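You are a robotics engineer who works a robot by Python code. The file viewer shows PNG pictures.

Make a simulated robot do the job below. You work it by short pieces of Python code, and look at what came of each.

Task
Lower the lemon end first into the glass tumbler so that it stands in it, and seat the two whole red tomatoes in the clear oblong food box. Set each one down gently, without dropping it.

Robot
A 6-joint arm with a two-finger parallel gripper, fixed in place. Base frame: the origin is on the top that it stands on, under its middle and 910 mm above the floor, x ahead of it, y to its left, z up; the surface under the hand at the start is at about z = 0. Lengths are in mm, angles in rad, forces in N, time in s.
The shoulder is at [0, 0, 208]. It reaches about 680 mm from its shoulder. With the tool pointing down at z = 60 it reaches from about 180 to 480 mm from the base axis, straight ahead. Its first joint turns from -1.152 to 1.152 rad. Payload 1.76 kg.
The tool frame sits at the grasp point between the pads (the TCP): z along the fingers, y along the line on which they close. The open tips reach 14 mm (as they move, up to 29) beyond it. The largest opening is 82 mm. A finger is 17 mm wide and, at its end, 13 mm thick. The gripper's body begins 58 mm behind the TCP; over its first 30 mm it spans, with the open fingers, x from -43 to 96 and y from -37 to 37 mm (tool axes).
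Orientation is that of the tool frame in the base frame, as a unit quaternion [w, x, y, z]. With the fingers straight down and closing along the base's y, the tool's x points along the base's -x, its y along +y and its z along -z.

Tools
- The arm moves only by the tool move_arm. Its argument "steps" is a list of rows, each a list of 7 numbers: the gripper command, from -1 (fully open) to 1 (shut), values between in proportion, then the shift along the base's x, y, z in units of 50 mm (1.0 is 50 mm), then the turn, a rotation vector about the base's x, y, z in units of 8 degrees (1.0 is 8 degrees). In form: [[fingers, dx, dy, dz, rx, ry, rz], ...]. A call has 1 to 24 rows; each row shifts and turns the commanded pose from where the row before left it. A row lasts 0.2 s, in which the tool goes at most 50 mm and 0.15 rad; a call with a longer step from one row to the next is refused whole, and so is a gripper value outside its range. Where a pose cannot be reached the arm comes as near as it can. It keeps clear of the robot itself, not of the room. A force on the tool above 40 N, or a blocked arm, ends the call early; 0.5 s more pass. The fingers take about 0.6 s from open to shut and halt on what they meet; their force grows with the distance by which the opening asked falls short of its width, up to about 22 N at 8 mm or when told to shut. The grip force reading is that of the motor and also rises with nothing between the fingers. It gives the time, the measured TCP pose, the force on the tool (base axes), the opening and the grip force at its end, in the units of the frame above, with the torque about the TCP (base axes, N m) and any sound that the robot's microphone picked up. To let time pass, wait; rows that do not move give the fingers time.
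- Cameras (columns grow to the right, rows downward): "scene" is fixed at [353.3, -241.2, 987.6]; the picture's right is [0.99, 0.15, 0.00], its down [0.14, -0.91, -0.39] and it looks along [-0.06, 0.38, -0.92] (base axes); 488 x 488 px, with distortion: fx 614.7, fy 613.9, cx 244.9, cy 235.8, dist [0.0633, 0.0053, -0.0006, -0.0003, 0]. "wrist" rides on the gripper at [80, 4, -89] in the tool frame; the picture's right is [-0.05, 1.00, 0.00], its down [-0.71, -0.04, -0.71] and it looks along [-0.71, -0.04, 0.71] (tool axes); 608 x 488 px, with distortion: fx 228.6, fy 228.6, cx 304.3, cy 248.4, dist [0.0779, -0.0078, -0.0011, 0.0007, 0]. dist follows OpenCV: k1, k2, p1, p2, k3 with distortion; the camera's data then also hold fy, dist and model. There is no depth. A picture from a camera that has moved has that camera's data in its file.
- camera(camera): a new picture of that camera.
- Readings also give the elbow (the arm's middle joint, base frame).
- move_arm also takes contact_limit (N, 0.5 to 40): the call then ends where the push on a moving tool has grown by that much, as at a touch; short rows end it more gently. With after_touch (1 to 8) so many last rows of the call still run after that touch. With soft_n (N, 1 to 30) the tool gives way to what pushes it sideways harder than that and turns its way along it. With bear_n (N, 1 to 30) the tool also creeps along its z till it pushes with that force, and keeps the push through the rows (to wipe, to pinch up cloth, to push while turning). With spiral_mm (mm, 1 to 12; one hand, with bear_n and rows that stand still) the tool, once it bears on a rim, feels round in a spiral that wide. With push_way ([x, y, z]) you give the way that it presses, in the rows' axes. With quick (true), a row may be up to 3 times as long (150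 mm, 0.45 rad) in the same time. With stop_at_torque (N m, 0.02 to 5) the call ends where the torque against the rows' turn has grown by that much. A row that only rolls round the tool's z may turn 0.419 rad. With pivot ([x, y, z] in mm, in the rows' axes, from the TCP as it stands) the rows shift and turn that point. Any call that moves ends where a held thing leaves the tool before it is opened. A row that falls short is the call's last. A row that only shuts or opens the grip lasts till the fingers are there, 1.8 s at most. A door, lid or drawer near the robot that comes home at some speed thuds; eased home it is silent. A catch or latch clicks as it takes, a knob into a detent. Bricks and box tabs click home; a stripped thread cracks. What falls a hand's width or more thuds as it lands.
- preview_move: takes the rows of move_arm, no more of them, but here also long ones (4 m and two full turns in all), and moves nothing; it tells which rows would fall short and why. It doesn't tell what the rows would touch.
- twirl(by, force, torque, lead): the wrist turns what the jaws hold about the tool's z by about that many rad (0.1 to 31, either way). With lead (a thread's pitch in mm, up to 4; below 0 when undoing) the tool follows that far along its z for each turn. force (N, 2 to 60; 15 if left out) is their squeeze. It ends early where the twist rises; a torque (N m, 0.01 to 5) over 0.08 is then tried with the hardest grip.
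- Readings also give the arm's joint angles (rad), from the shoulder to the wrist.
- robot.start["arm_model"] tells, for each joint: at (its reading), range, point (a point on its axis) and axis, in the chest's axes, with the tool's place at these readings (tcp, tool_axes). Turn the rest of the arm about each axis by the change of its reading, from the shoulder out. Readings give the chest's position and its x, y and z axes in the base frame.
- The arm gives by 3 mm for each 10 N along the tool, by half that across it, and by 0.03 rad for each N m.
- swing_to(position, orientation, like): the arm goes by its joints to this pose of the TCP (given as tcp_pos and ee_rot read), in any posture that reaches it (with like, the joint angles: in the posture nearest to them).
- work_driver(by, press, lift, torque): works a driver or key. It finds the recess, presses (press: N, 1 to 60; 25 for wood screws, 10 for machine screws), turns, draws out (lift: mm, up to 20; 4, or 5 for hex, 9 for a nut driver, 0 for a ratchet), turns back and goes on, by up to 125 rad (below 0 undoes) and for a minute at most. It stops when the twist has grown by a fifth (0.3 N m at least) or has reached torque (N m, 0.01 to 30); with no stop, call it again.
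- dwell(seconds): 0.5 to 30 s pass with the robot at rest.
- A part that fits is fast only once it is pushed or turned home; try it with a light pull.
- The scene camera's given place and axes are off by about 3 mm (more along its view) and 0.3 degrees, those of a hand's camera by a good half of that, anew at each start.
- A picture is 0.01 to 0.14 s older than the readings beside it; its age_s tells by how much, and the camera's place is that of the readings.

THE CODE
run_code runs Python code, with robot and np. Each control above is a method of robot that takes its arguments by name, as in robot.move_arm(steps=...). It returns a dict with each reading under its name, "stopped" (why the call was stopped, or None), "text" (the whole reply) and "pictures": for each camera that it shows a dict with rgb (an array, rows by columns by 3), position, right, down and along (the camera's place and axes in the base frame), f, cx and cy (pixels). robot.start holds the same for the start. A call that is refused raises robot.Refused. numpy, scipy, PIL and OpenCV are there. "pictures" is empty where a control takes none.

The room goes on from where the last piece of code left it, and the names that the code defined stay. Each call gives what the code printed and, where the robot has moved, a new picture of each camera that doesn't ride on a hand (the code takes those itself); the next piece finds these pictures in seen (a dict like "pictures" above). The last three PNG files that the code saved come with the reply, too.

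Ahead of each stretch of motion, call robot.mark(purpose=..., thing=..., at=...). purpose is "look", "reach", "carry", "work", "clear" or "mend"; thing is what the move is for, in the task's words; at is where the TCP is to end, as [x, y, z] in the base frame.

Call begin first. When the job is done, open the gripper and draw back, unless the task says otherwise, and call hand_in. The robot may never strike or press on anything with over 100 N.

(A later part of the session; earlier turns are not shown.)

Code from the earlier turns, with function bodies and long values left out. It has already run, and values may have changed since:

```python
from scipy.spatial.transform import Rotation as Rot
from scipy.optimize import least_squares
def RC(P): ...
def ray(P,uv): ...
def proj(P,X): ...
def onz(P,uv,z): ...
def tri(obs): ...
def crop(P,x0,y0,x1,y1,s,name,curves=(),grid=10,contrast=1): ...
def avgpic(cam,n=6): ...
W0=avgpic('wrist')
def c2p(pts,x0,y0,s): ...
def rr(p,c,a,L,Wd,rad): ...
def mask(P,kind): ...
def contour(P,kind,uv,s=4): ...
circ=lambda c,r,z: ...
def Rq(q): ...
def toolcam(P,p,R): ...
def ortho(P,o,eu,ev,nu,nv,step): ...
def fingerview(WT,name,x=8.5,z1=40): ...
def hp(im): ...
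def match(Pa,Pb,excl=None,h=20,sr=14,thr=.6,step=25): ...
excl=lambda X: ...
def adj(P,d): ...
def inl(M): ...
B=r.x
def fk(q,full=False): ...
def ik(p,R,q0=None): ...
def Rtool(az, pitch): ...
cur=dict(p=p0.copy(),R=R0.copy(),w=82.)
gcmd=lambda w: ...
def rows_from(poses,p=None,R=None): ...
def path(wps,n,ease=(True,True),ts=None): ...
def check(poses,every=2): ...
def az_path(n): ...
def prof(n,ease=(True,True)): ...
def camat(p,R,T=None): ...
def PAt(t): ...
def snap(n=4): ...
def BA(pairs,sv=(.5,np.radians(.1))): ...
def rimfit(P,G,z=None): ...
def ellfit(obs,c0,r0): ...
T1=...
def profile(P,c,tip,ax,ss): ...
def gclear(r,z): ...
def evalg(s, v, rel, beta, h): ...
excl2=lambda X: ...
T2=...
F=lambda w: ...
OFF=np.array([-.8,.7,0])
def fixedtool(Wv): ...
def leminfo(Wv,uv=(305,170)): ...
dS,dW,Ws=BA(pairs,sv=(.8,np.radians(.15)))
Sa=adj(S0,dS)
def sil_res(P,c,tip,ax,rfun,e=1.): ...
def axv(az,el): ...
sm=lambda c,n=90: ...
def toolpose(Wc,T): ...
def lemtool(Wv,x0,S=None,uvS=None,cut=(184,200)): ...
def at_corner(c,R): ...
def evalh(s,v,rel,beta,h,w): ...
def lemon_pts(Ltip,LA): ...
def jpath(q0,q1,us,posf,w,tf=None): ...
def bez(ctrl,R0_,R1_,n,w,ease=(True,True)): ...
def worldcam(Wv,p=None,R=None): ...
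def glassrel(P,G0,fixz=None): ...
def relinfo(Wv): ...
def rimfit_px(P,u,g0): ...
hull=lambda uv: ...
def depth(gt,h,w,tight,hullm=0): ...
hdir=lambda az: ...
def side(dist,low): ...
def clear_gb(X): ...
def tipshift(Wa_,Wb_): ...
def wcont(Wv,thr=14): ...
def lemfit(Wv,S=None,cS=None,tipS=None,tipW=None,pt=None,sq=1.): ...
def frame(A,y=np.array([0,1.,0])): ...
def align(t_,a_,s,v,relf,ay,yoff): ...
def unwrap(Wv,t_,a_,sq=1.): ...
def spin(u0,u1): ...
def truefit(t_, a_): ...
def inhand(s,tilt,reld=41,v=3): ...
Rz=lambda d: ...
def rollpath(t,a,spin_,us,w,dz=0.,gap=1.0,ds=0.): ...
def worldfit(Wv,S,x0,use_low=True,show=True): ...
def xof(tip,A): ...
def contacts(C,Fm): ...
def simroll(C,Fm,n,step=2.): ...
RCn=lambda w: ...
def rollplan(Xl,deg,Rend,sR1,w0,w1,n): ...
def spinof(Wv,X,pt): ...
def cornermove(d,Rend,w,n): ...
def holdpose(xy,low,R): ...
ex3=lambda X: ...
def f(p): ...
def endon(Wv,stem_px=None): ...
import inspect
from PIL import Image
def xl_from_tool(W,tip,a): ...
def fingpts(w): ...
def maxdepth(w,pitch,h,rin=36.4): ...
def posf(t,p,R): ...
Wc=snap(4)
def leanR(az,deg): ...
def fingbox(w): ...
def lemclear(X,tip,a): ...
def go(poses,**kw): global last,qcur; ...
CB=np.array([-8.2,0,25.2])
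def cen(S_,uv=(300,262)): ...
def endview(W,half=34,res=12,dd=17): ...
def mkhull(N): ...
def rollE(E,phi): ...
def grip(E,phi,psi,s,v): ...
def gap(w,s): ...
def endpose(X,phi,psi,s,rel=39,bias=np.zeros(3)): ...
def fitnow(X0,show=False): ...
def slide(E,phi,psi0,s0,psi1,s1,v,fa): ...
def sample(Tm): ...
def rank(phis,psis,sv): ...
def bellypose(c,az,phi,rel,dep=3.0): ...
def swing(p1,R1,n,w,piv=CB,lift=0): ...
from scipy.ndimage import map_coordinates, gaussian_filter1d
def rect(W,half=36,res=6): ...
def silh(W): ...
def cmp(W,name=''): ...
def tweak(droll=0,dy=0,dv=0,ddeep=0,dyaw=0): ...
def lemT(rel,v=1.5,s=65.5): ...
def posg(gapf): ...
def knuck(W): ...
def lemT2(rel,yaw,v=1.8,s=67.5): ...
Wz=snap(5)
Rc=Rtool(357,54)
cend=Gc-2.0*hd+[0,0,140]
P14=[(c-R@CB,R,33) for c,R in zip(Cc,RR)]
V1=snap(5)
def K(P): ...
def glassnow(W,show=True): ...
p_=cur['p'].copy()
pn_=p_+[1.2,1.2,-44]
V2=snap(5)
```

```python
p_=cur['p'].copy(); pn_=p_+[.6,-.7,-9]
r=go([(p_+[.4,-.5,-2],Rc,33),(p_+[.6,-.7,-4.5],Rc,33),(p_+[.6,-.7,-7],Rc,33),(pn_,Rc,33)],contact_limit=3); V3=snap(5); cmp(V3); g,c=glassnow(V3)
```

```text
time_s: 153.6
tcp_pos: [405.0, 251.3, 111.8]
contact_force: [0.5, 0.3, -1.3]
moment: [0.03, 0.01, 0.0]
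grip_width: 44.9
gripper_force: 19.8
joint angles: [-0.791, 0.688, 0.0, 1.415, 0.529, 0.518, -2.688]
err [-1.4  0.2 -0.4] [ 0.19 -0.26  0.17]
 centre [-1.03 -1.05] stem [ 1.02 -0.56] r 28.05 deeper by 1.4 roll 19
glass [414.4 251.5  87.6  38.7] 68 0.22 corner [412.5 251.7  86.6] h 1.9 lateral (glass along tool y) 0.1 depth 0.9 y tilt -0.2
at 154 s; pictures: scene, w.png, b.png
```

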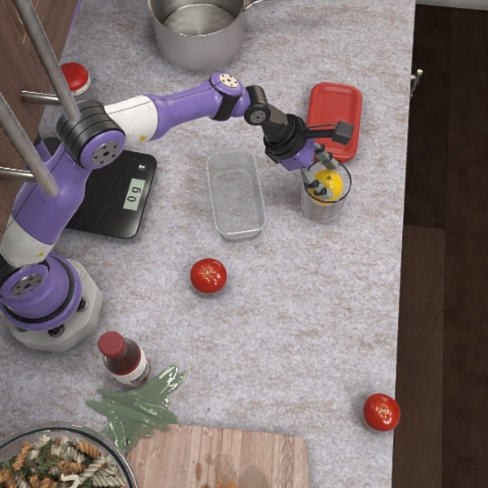

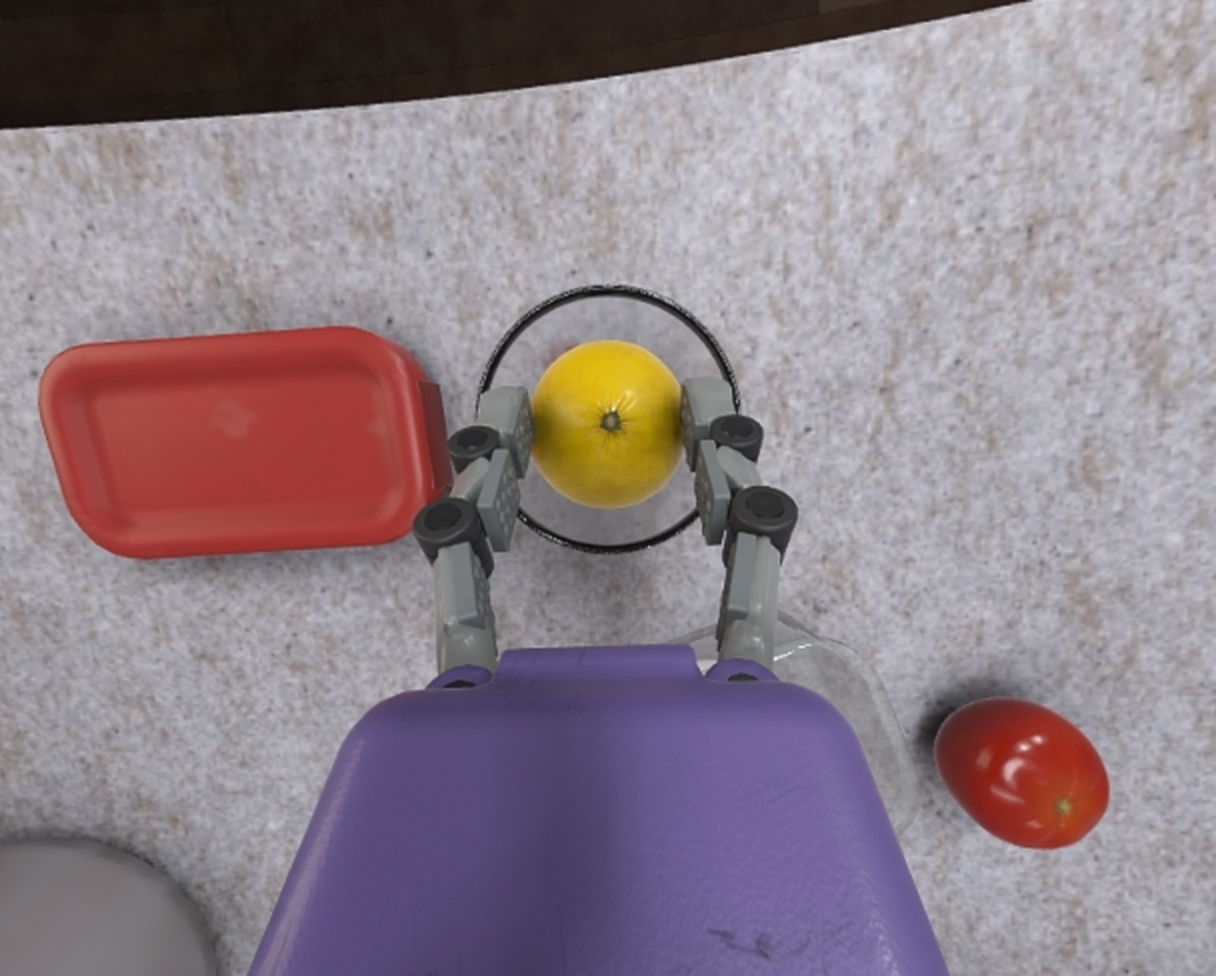

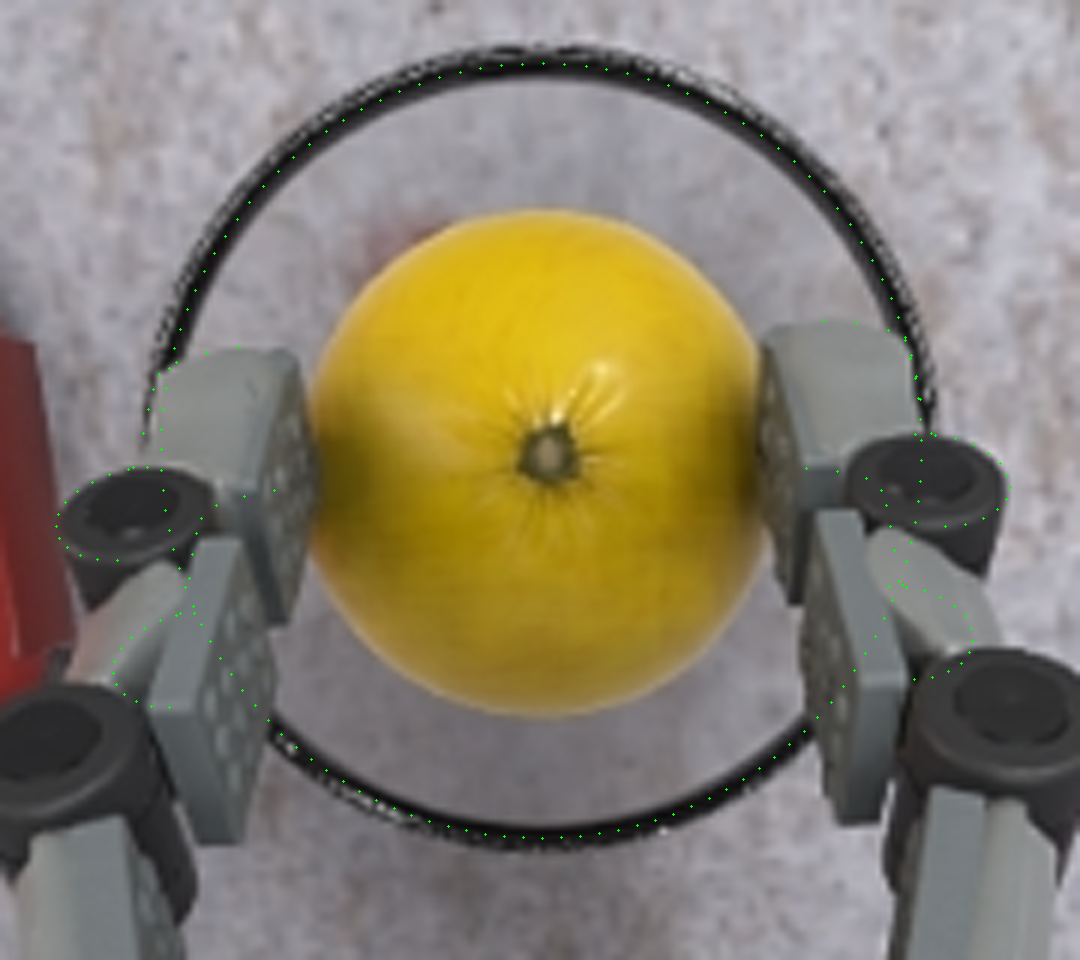

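```python
p_=cur['p'].copy(); zs=np.cumsum([2,2,1.5,1,.8,.7,.7,.7,.7,.7])
r=go([(p_-[0,0,z],Rc,33) for z in zs],contact_limit=2.2); print(p_[2]-cur['p'][2]); d=robot.dwell(seconds=1); print(d['mean force'],d['grip_width'],d['gripper_force'])
V4=snap(5); cmp(V4); g,c=glassnow(V4); print(knuck(V3),knuck(V4))
```

```text
time_s: 155.3
tcp_pos: [405.2, 251.4, 106.2]
contact_force: [0.0, 0.1, 0.8]
moment: [0.05, 0.05, -0.03]
grip_width: 44.9
gripper_force: 19.1
joint angles: [-0.791, 0.698, 0.0, 1.422, 0.522, 0.503, -2.677]
stopped in row 6: the force on the tool changed by as much as was asked; the commanded pose now lies on the row's line, as far along as the tool got
err [-1.2  0.3  0. ] [ 0.3  -0.26  0.21]
6.007067330741052
[-0.29, 0.13, 0.06] 44.9 19.2
 centre [-1.06 -1.15] stem [ 0.95 -0.42] r 28.03 deeper by 1.3 roll 17
glass [414.5 251.8  87.9  38.7] 68 0.27 corner [412.7 251.8  81. ] h 1.8 lateral (glass along tool y) -0.1 depth 6.9 y tilt -0.31
0.65 1.25
at 156 s; pictures: scene, w.png, b.png
```

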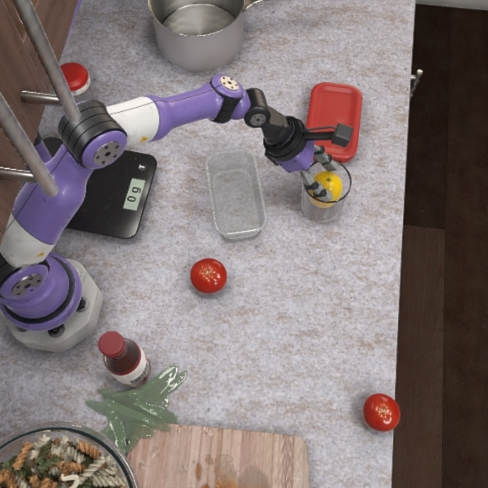

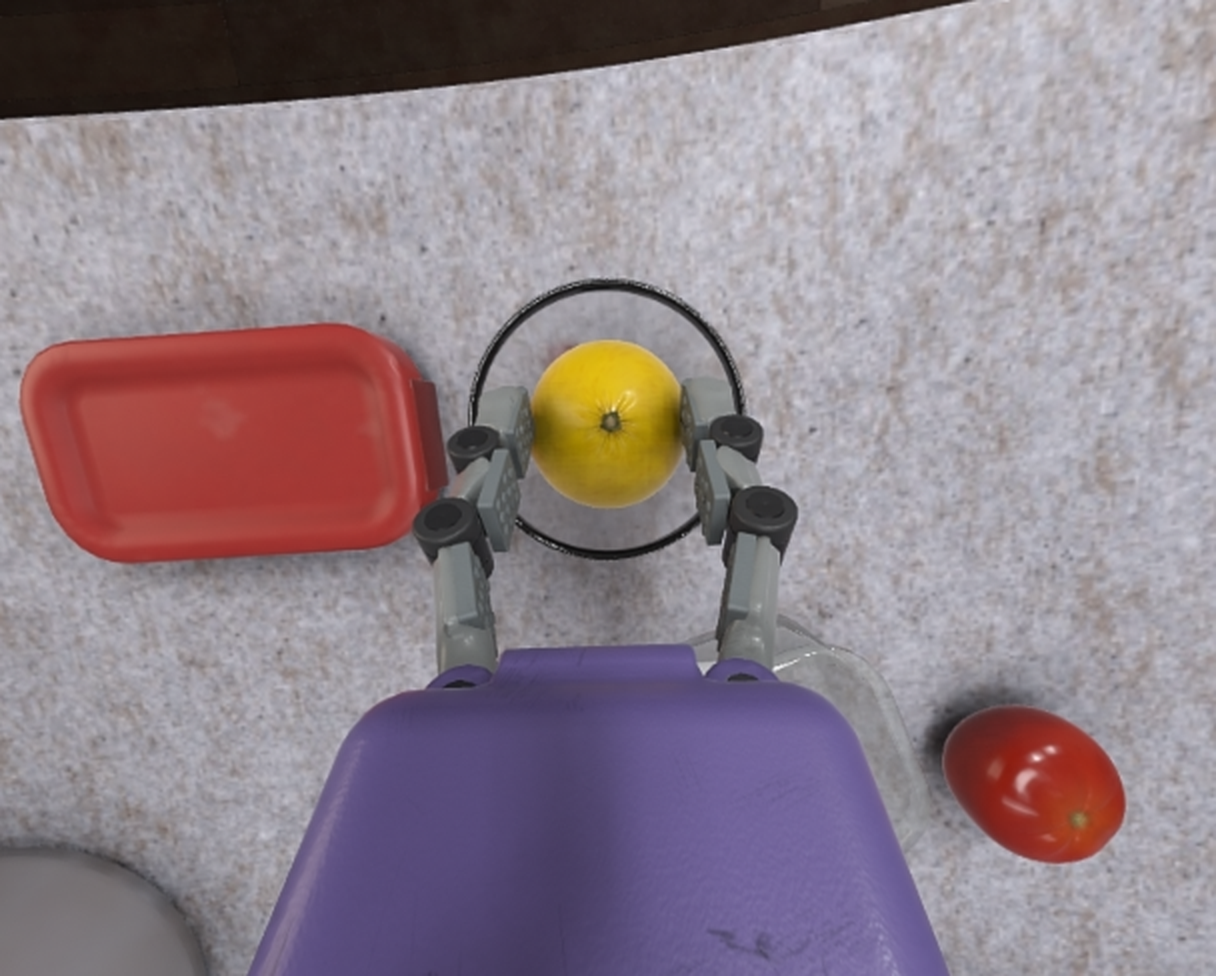

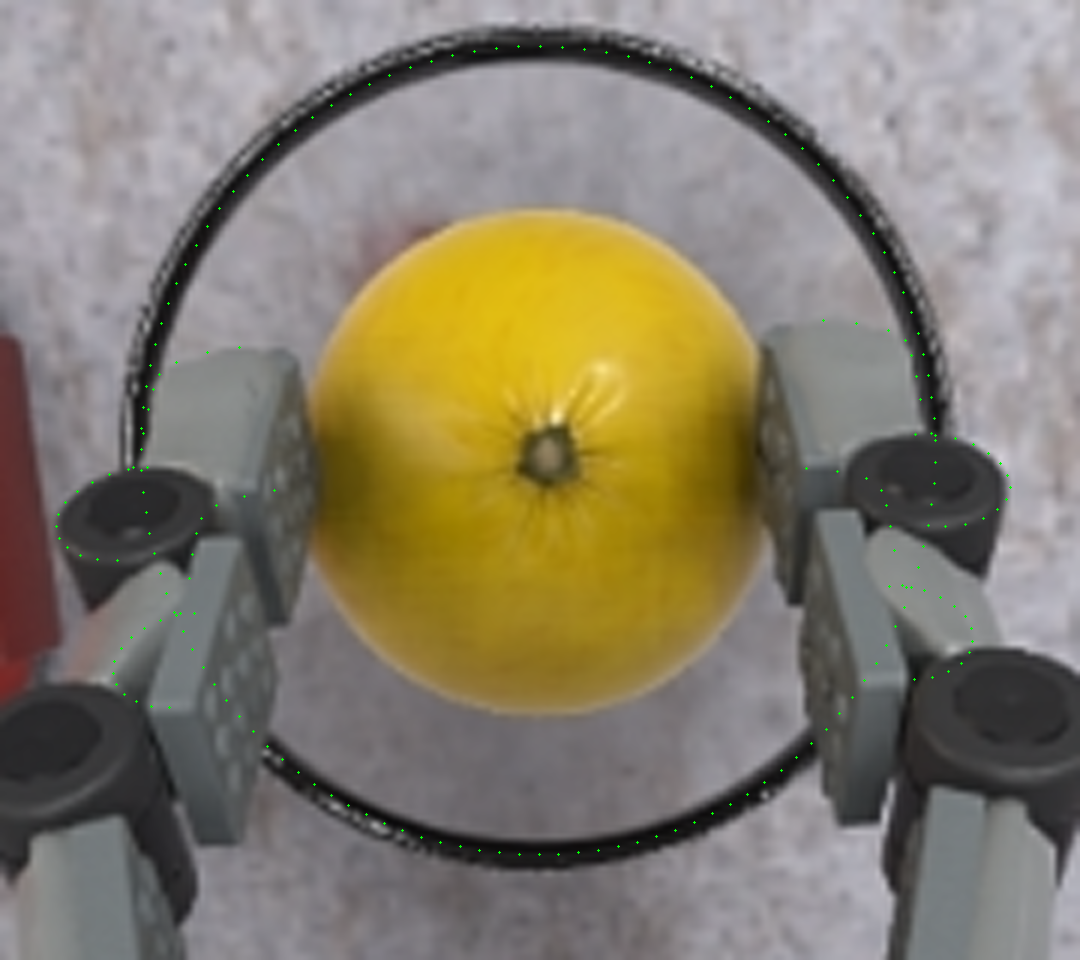

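```python
robot.mark(purpose="clear",thing="lemon",at=[float(x) for x in cur['p']+[0,0,45]])
r=go([(cur['p'],Rc,46.6)]); V5=snap(5); cmp(V5); g,c=glassnow(V5)
```

```text
time_s: 157.5
tcp_pos: [405.3, 251.5, 106.4]
contact_force: [-1.2, 0.3, 2.4]
mean force: [-1.15, -0.06, 1.55]
moment: [-0.04, 0.02, -0.02]
grip_width: 44.4
gripper_force: 15.8
joint angles: [-0.794, 0.698, 0.0, 1.419, 0.531, 0.506, -2.684]
err [-1.1  0.4  0.2] [-0.17 -0.25  0.17]
 centre [-0.89 -0.66] stem [ 1.06 -1.64] r 27.94 deeper by 0.7 roll 16
glass [412.  251.8  87.3  38.7] 68 0.24 corner [412.8 251.7  81.2] h -0.8 lateral (glass along tool y) -0.0 depth 6.1 y tilt 0.16
at 157 s; pictures: scene, w.png, b.png
```

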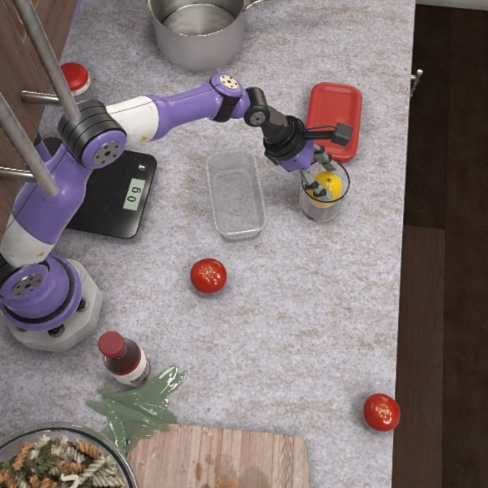

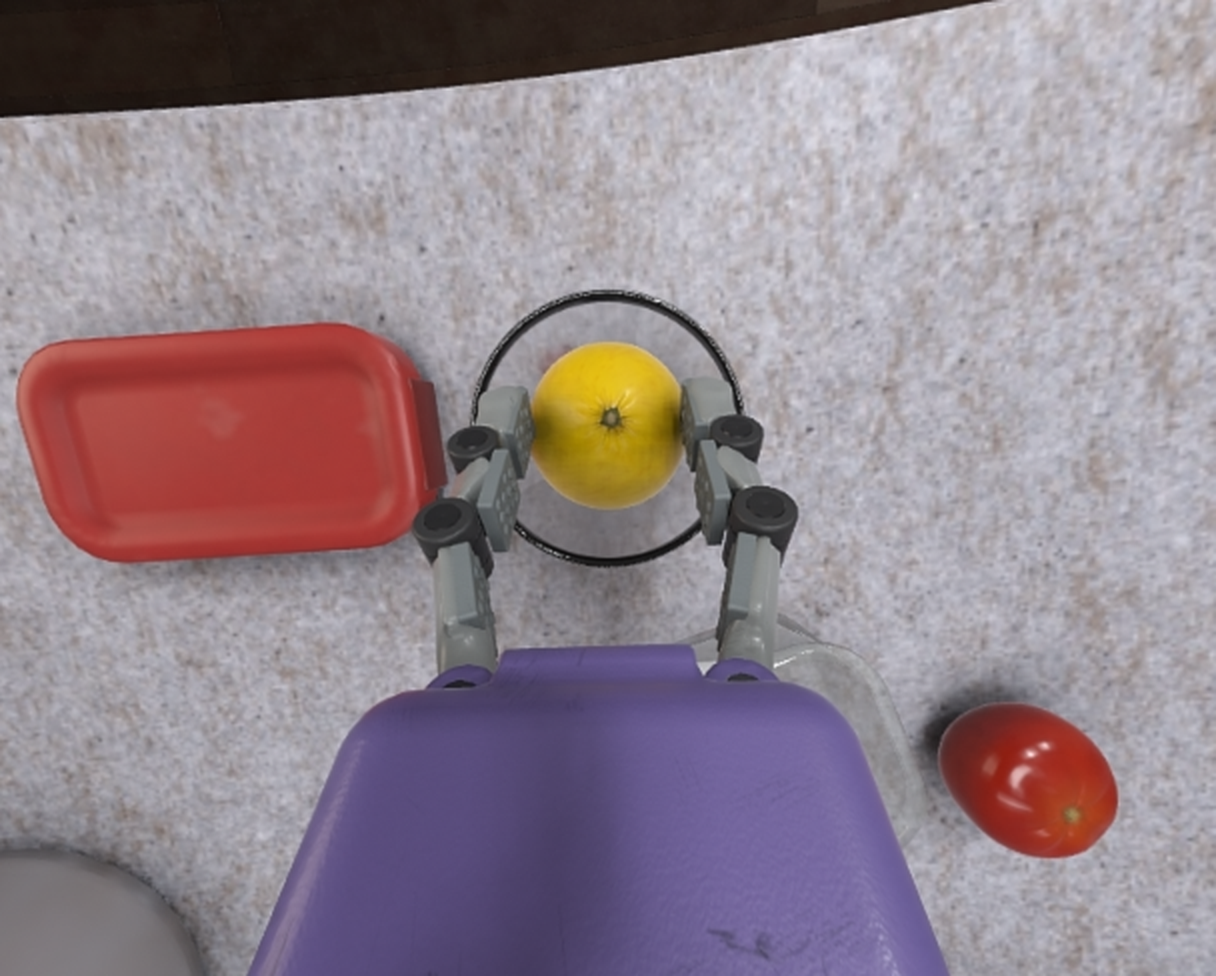

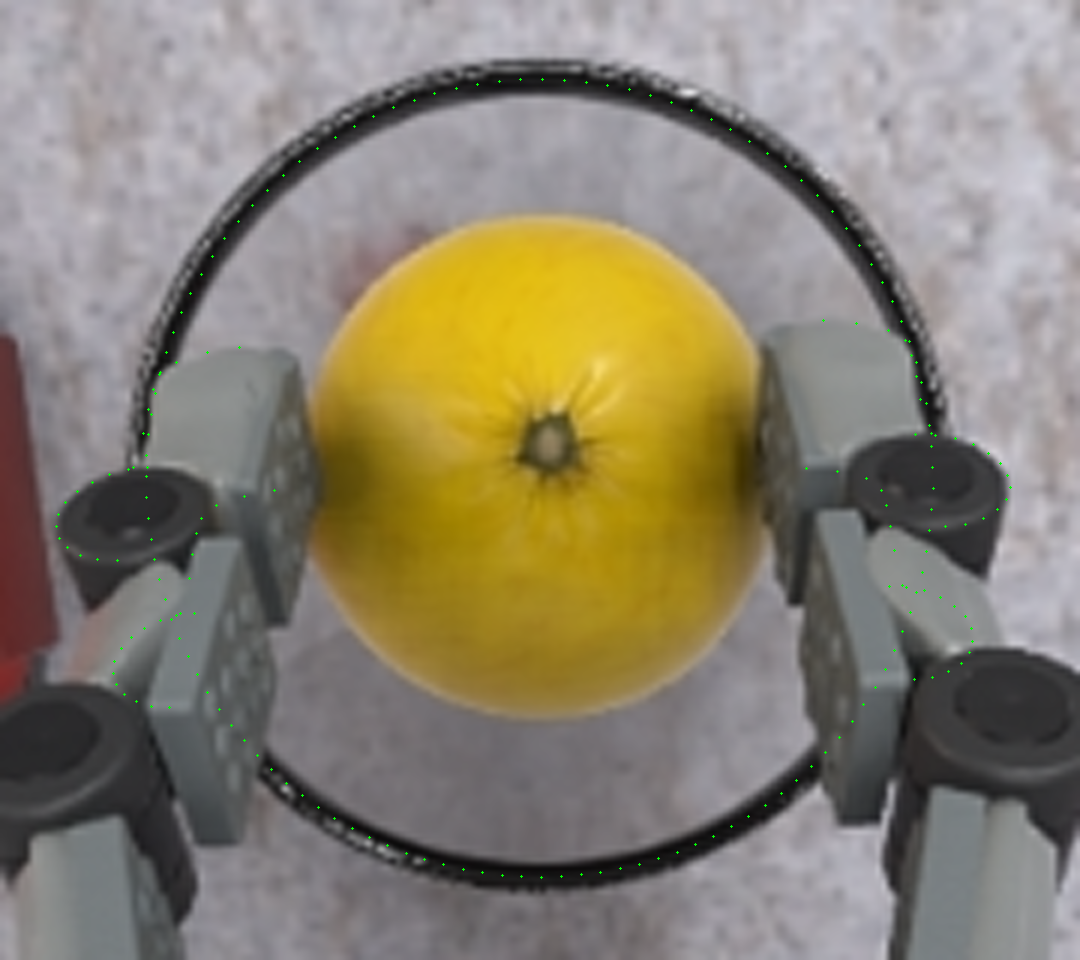

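```python
d=robot.dwell(seconds=.7); print(d['text']); V6=snap(5); cmp(V6); g,c=glassnow(V6); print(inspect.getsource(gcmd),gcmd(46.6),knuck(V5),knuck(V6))
```

```text
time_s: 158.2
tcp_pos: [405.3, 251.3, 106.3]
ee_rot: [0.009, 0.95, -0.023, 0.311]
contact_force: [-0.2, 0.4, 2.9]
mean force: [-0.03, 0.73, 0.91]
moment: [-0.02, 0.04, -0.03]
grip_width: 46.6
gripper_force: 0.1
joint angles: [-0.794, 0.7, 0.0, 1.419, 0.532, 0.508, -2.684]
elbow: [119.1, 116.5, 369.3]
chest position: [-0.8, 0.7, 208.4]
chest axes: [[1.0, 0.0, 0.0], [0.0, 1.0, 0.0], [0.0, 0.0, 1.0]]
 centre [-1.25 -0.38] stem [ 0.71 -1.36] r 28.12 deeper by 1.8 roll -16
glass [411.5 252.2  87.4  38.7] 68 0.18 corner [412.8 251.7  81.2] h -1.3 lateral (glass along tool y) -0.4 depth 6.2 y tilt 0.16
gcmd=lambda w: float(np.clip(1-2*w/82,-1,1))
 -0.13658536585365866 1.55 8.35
at 158 s; pictures: scene, w.png, b.png
```

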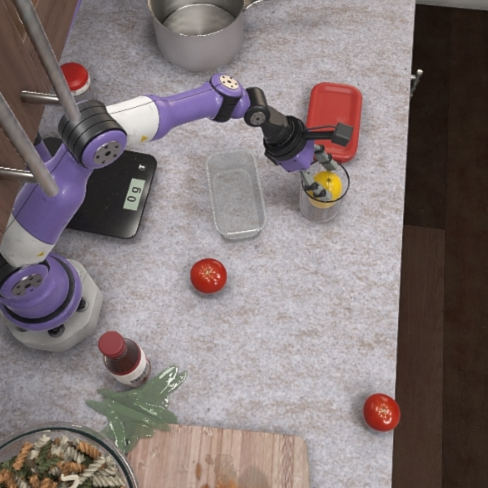

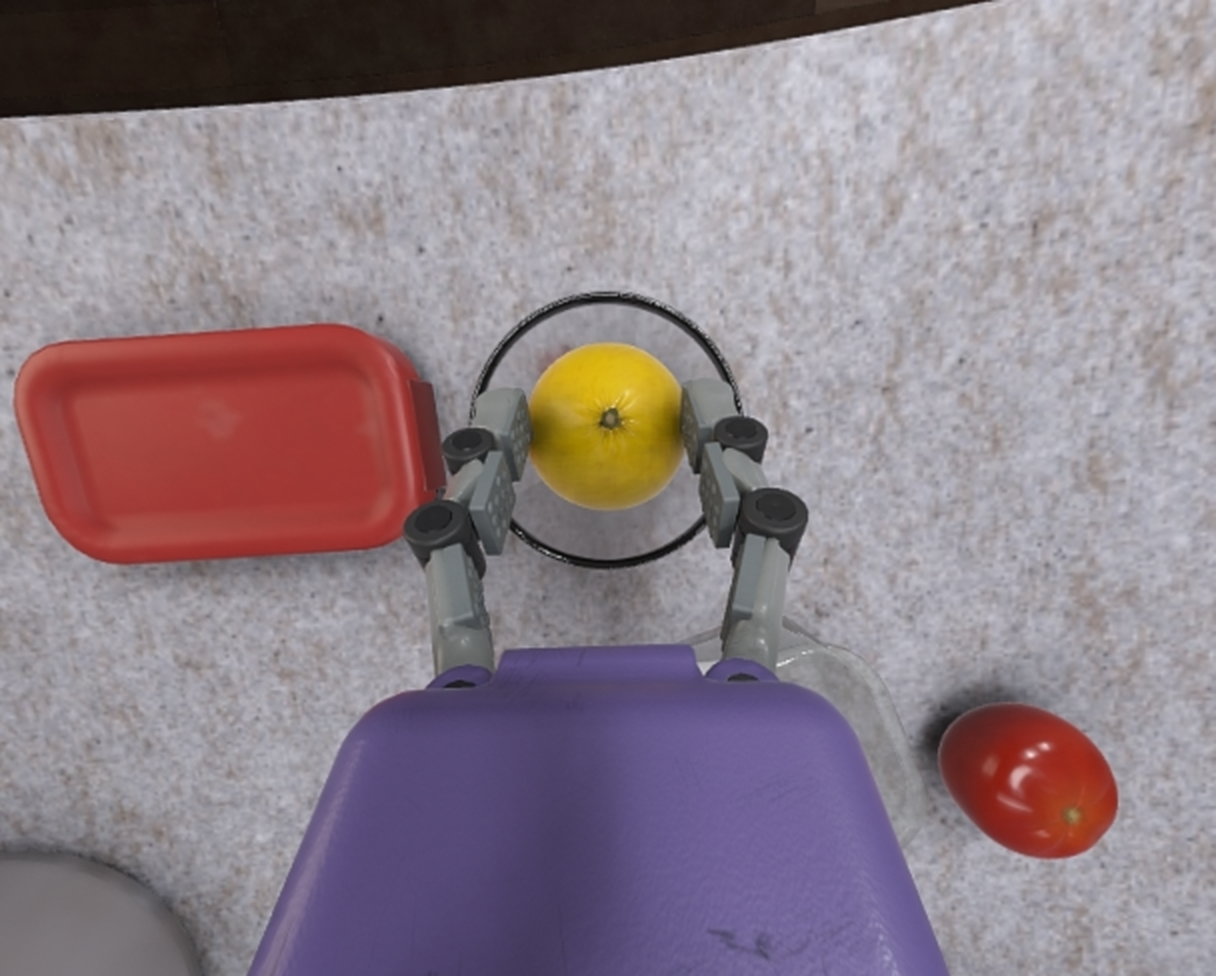

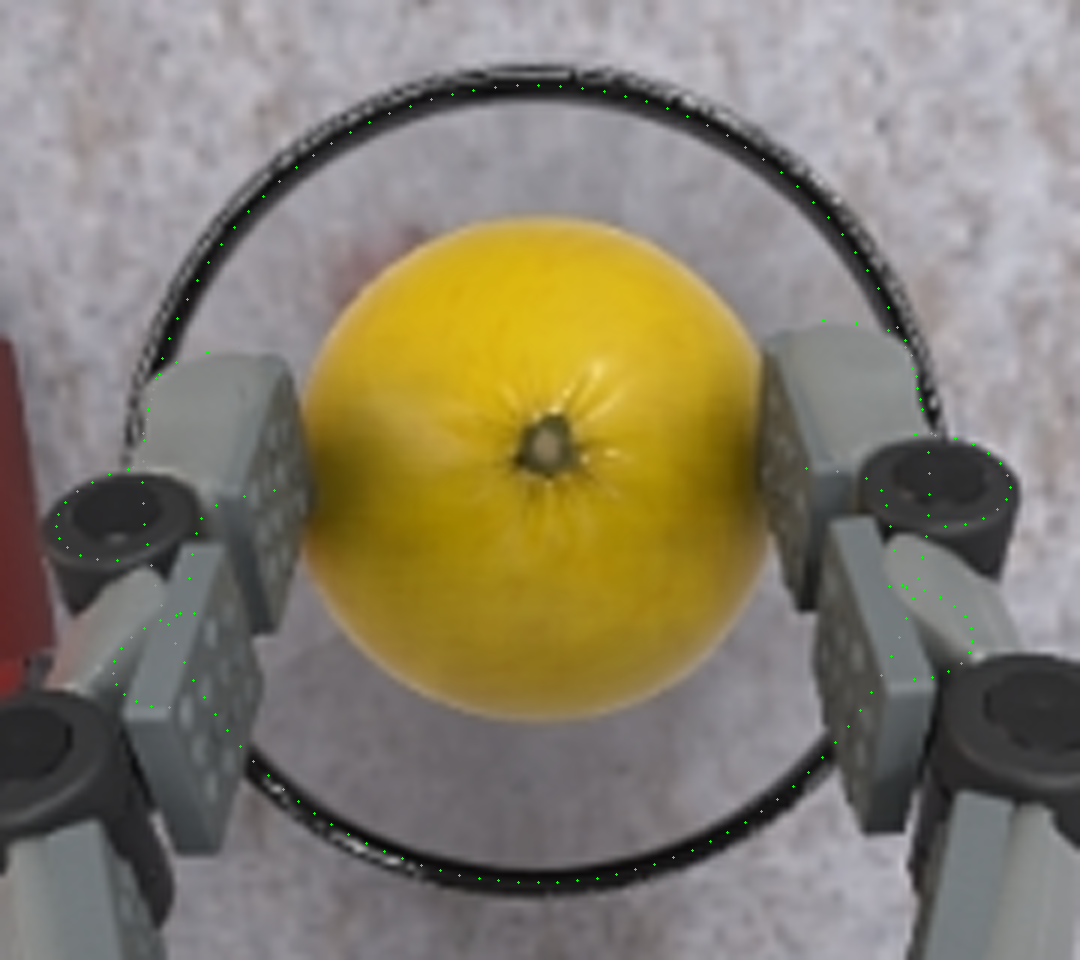

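```python
p_=cur['p'].copy()
r=go([(p_+[-.15*z,0,z],Rc,46.6) for z in (.8,1.8,3,4.2,5)],contact_limit=4); V7=snap(5); cmp(V7); g,c=glassnow(V7)
```

```text
time_s: 159.5
tcp_pos: [404.9, 251.9, 111.2]
contact_force: [-0.3, 0.6, 0.1]
moment: [-0.01, 0.01, -0.02]
grip_width: 46.5
gripper_force: 0.1
joint angles: [-0.796, 0.691, 0.0, 1.415, 0.538, 0.518, -2.69]
err [-0.8  0.8  0. ] [-0.17 -0.25  0.17]
 centre [ 2.1 -4.9] stem [ 6.82 -8.11] r 27.75 deeper by -0.3 roll -80
glass [411.5 252.3  88.1  38.7] 68 0.16 corner [412.4 252.1  86. ] h -0.9 lateral (glass along tool y) -0.2 depth 2.1 y tilt 0.16
at 159 s; pictures: scene, w.png, b.png
```

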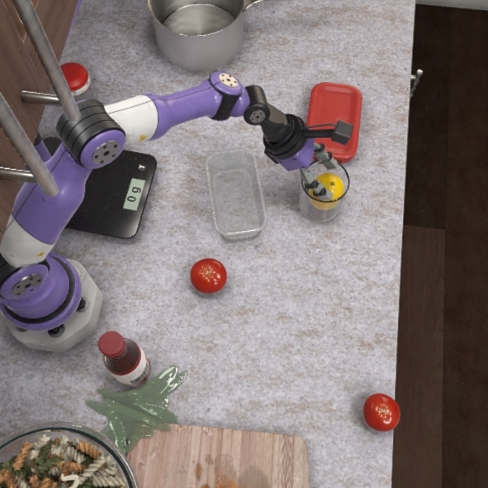

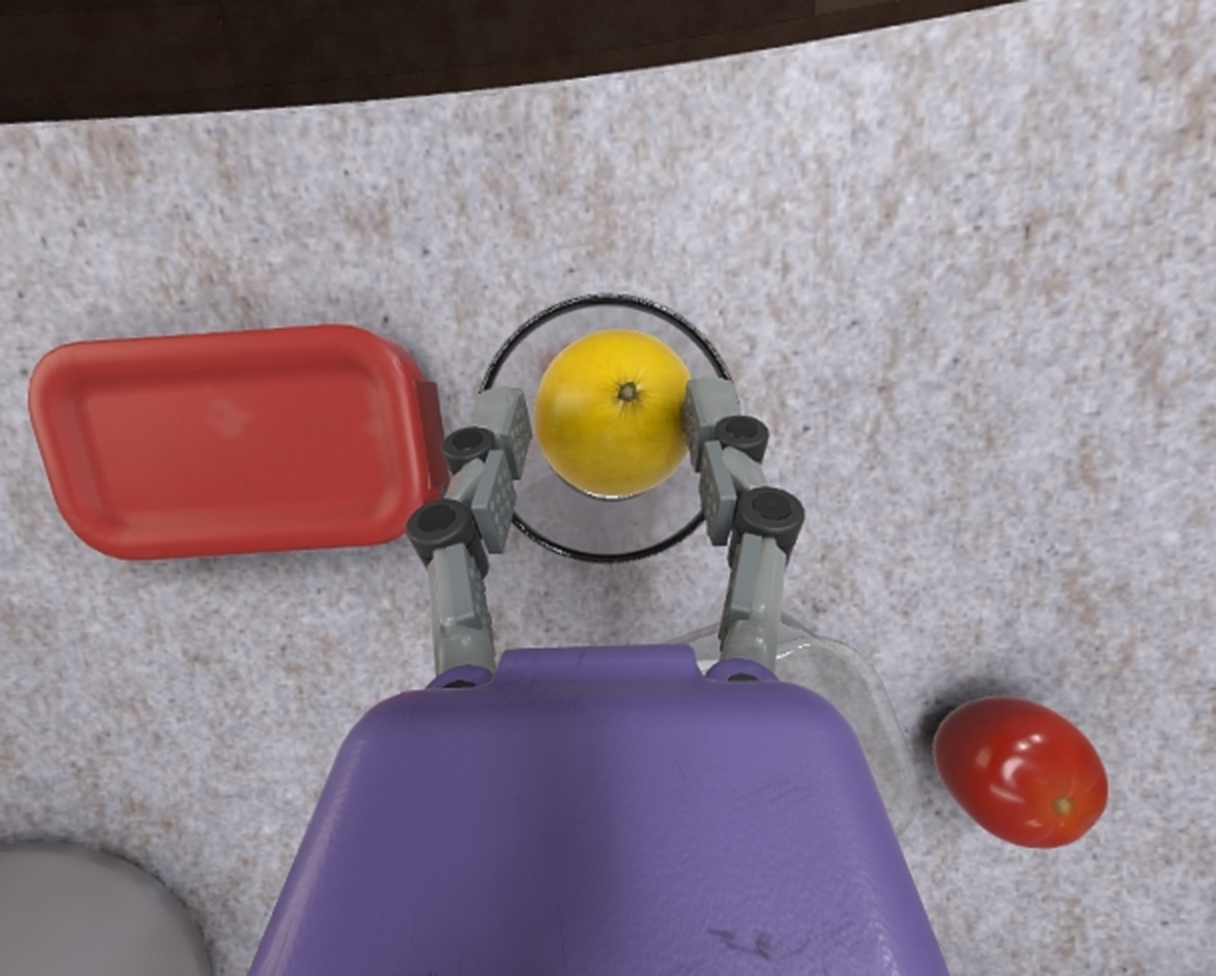

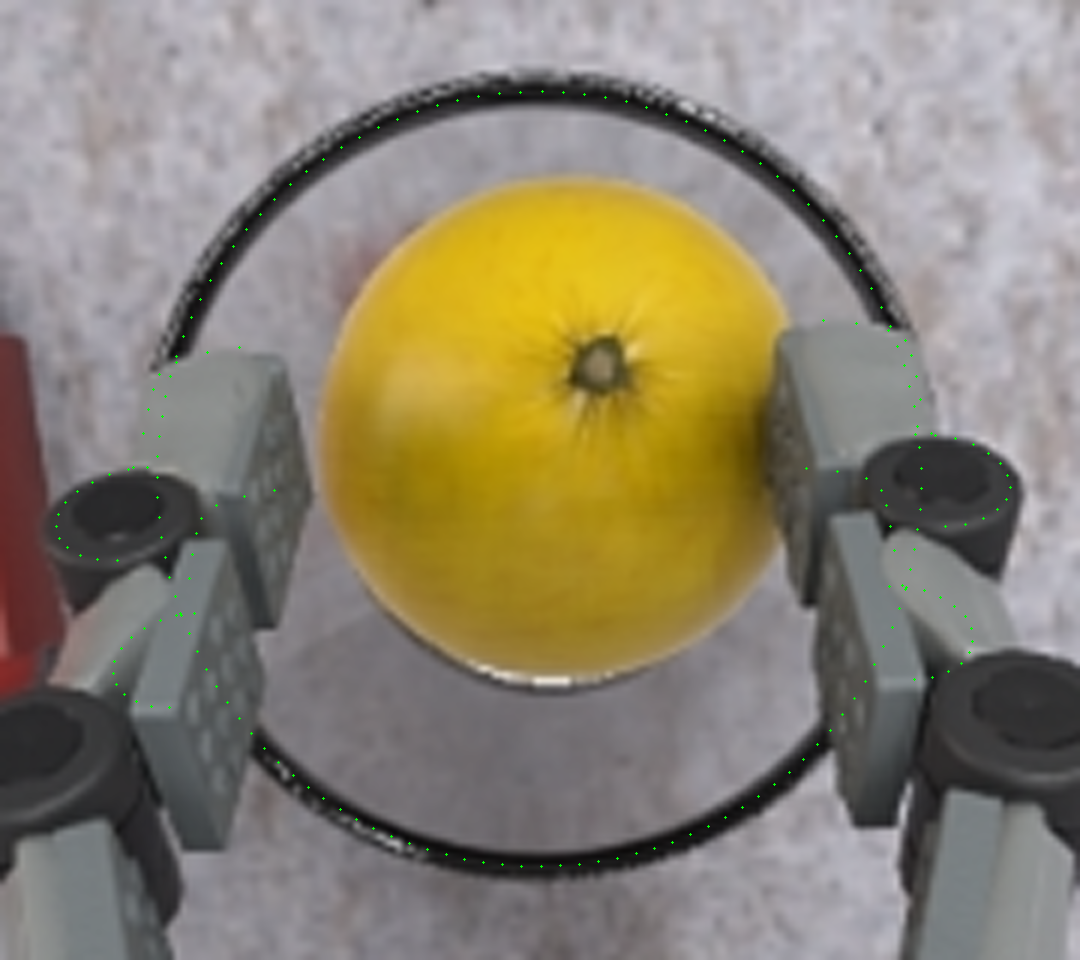

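```python
print('T1',np.round(T1,1),'T2',np.round(T2,1))
T=fixedtool(V7)
def onx(uv,x):
    d=ray(T,uv)[0]; return np.round(T['position']+d*(x-T['position'][0])/d[0],1)
for w,pts_ in ((44.6,[(441,519),(412,519),(765,510),(798,510)]),(63.7,[(386,542),(355,545),(823,522),(859,522)]),(71.5,[(358,552),(327,558),(850,533),(889,535)])):
    print(w,[onx(np.array(p)/2,9.5).tolist() for p in pts_])
Sn=dict(Sa,rgb=avgpic('scene')['rgb'])
def boxring(z,L,Wd,r_):
    a=np.linspace(0,2*np.pi,120); x=np.sign(np.cos(a))*(L/2-r_)+r_*np.cos(a); y=np.sign(np.sin(a))*(Wd/2-r_)+r_*np.sin(a); P=np.c_[x,y]; P=np.concatenate([P+(np.roll(P,-1,0)-P)*t for t in np.linspace(0,1,14)]); c,s=np.cos(B[3]),np.sin(B[3]); return np.c_[B[0]+c*P[:,0]-s*P[:,1],B[1]+s*P[:,0]+c*P[:,1],z+0*P[:,0]]
rings=[boxring(57.5,156,85,21),boxring(1.5,138,68,17)]
ia=crop(Sn,185,140,285,300,6,None,curves=[proj(Sn,x) for x in rings],grid=0)
Pw=adj(W0,dW); ib=crop(Pw,260,95,400,215,8,None,curves=[proj(Pw,x) for x in rings],grid=0)
Image.fromarray(np.hstack([ia,ib])).save('b.png')
```

```text
T1 [241.7  82.4  24.8  29.9  28.3  18.8  -0.3] T2 [535.6 -92.6  24.   27.6  27.   22.4  -0.1]
44.6 [[9.5, -33.1, -25.2], [9.5, -39.1, -24.9], [9.5, 32.7, -25.9], [9.5, 39.0, -26.2]]
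63.7 [[9.5, -42.4, -30.8], [9.5, -48.2, -31.3], [9.5, 42.7, -29.5], [9.5, 49.1, -29.8]]
71.5 [[9.5, -46.9, -33.0], [9.5, -52.2, -34.2], [9.5, 46.5, -32.4], [9.5, 53.0, -33.2]]
at 159 s; pictures: b.png
```

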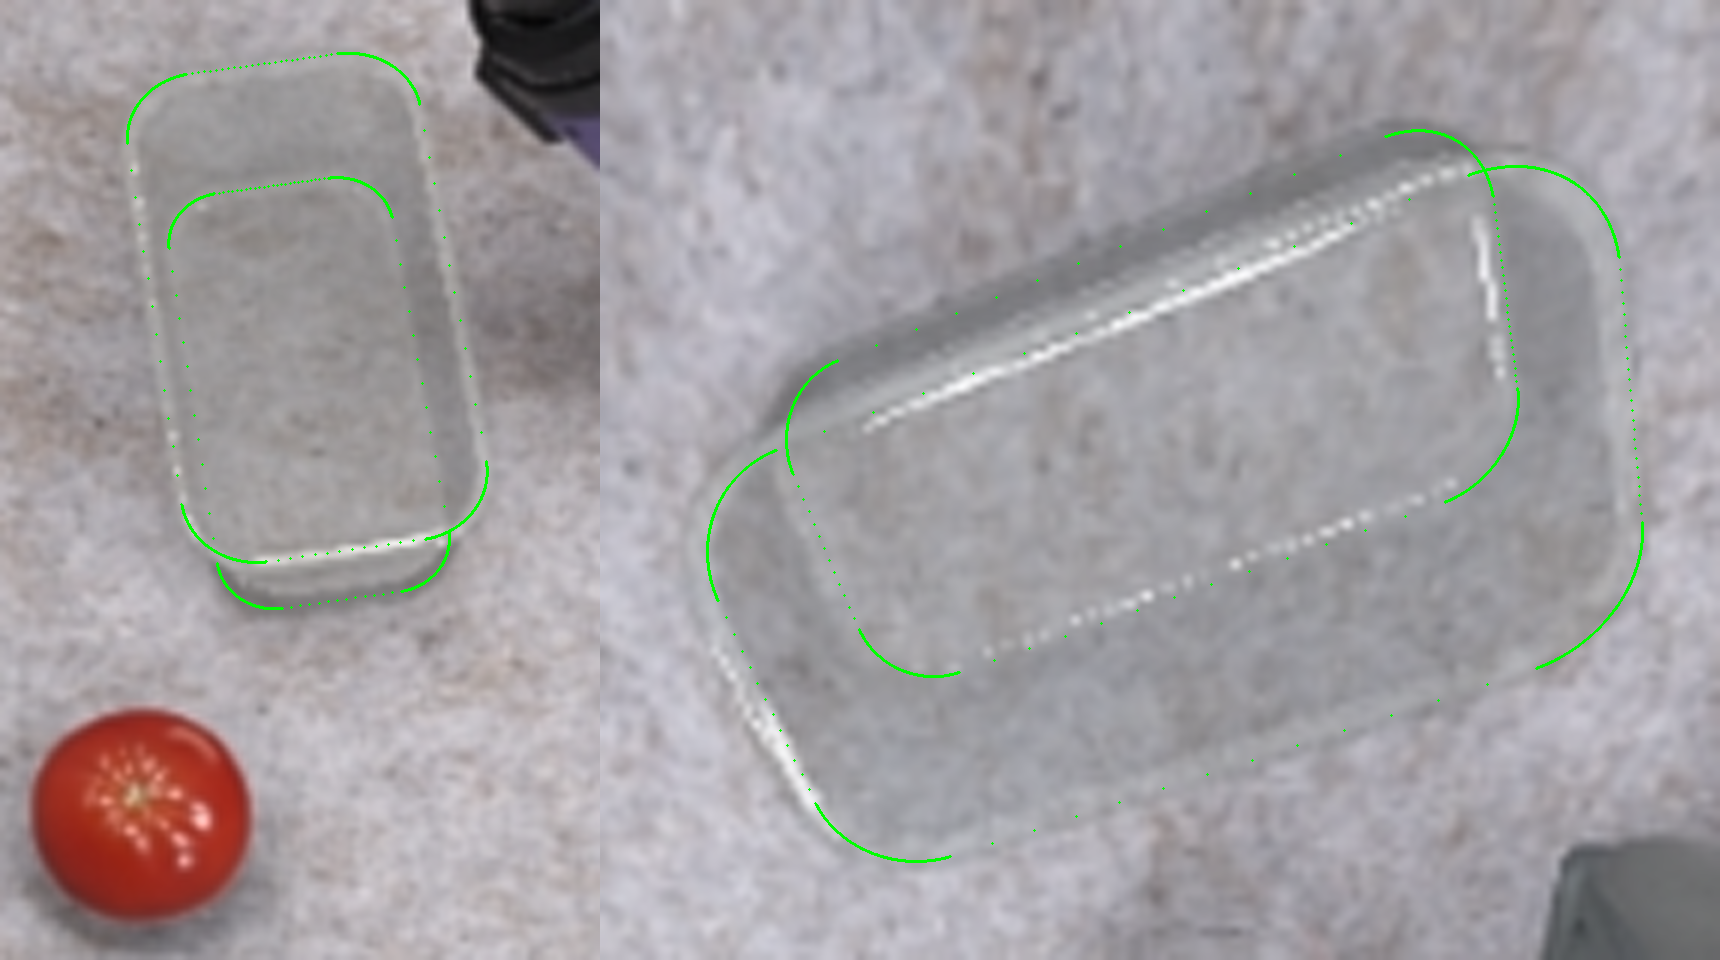

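```python
obs=[(Sn,contour(Sn,'r',proj(Sn,[T1[:3]])[0]))]
ims=[]
for W_ in (Wz,Wc,V7,W0):
    Pw=adj(W_,dW); u=proj(Pw,[T1[:3]])[0]; obs.append((Pw,contour(Pw,'r',u)))
T1n,sd=ellfit(obs,T1[:3],[29,28,23]); print(np.round(T1n,2),sd)
def ellpts(T_,n=24):
    a,b=np.meshgrid(np.linspace(0,2*np.pi,2*n,endpoint=False),np.linspace(-np.pi/2,np.pi/2,n)); U=np.c_[(np.cos(a)*np.cos(b)).ravel(),(np.sin(a)*np.cos(b)).ravel(),np.sin(b).ravel()]
    return T_[:3]+(U*T_[3:6])@Rot.from_euler('z',T_[6]).as_matrix().T
for P_,c_ in obs:
    u=proj(P_,[T1n[:3]])[0].astype(int); h=64 if np.ptp(c_[:,0])>60 else 32; u[0]=min(u[0],607-h); ims.append(crop(P_,u[0]-h,u[1]-h,u[0]+h,u[1]+h,192//h,None,curves=[hull(proj(P_,ellpts(T1n)))],grid=0))
Image.fromarray(np.hstack(ims)).save('b.png')
def gripper(w):
    out=list(fingbox(w)); f=F(w)
    for sg in (1,-1):
        for x in (-9.5,0,9.5):
            for a in np.linspace(0,2*np.pi,12,endpoint=False): out.append([x,sg*(w/2+10.8+6.3*np.cos(a)),f-51.5+6.3*np.sin(a)])
            for b in (33,38,43): out.append([x*.85,sg*(w/2+14),f-b])
    return np.array(out)
def boxclear(X):
    # X in box frame (a along, b across, z); clearance to the inner wall
    z=np.clip(X[:,2],0,57.5); k=z/57.5; L=69+6.5*k; Wd=34+6*k; r_=17+3*k
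    d=np.abs(X[:,:2])-np.c_[L-r_,Wd-r_]; sd=np.linalg.norm(np.maximum(d,0),axis=1)+np.minimum(d.max(1),0)-r_; up=np.clip(X[:,2]-58,0,None)
    return np.where(up>0,np.hypot(np.where(sd<0,sd,np.clip(sd-5,0,None)),up),-sd)
def placeX(a,b,th,lean,w,wc,zc,dep=5):
    R=Rz(th)@Rot.from_euler('x',lean,degrees=True).as_matrix()@np.array([[0,1,0],[1,0,0],[0,0,-1.]])
    X=(gripper(w)-[0,0,F(wc)-dep])@R.T+[a,b,zc]; return np.concatenate([X-R[:,2]*t for t in (0,8,16,26,38)])
from scipy.optimize import differential_evolution
def score(p,lean1,verbose=False):
    a1,b1,t1,a2,b2,t2=p
    X1=placeX(a1,b1,t1,lean1,58,52,25); c1=boxclear(X1).min(); X2=placeX(a2,b2,t2,0,61,55,26); c2=boxclear(X2).min()
    c3=(np.linalg.norm((X2-[a1,b1,25])*[1,1,1.15],axis=1)-28).min(); c4=np.hypot(a1-a2,b1-b2)-28-29.7; c5=boxclear(np.array([[a1,b1,22]]))[0]-28.3; c6=boxclear(np.array([[a2,b2,22]]))[0]-30
    if verbose: print(np.round([c1,c2,c3,c4,c5,c6],1))
    return -min(c1,c2,c3,c4,c5,c6)
for lean1 in (0,20,-20):
    o=differential_evolution(score,[(20,45),(-8,8),(-60,60),(-45,-20),(-8,8),(0,60)],args=(lean1,),seed=1,maxiter=40,popsize=10,polish=False); print(lean1,np.round(o.x,1),round(-o.fun,1)); score(o.x,lean1,True)
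```

```text
[241.13  83.38  21.84  30.37  28.16  23.24  -0.46] 0.7728897063701585
0 [ 30.6  -1.4  38.1 -29.3   0.6  38.1] 2.2
[2.2 2.2 2.2 2.2 6.5 5.7]
20 [ 28.4  -0.6 -18.4 -30.7   0.7  39.7] 1.3
[1.8 1.3 2.3 1.4 7.4 5.6]
-20 [ 30.2  -5.4  32.1 -29.4   0.7  38.1] 2.2
[2.2 2.2 5.1 2.2 2.6 5.6]
at 159 s; pictures: b.png
```

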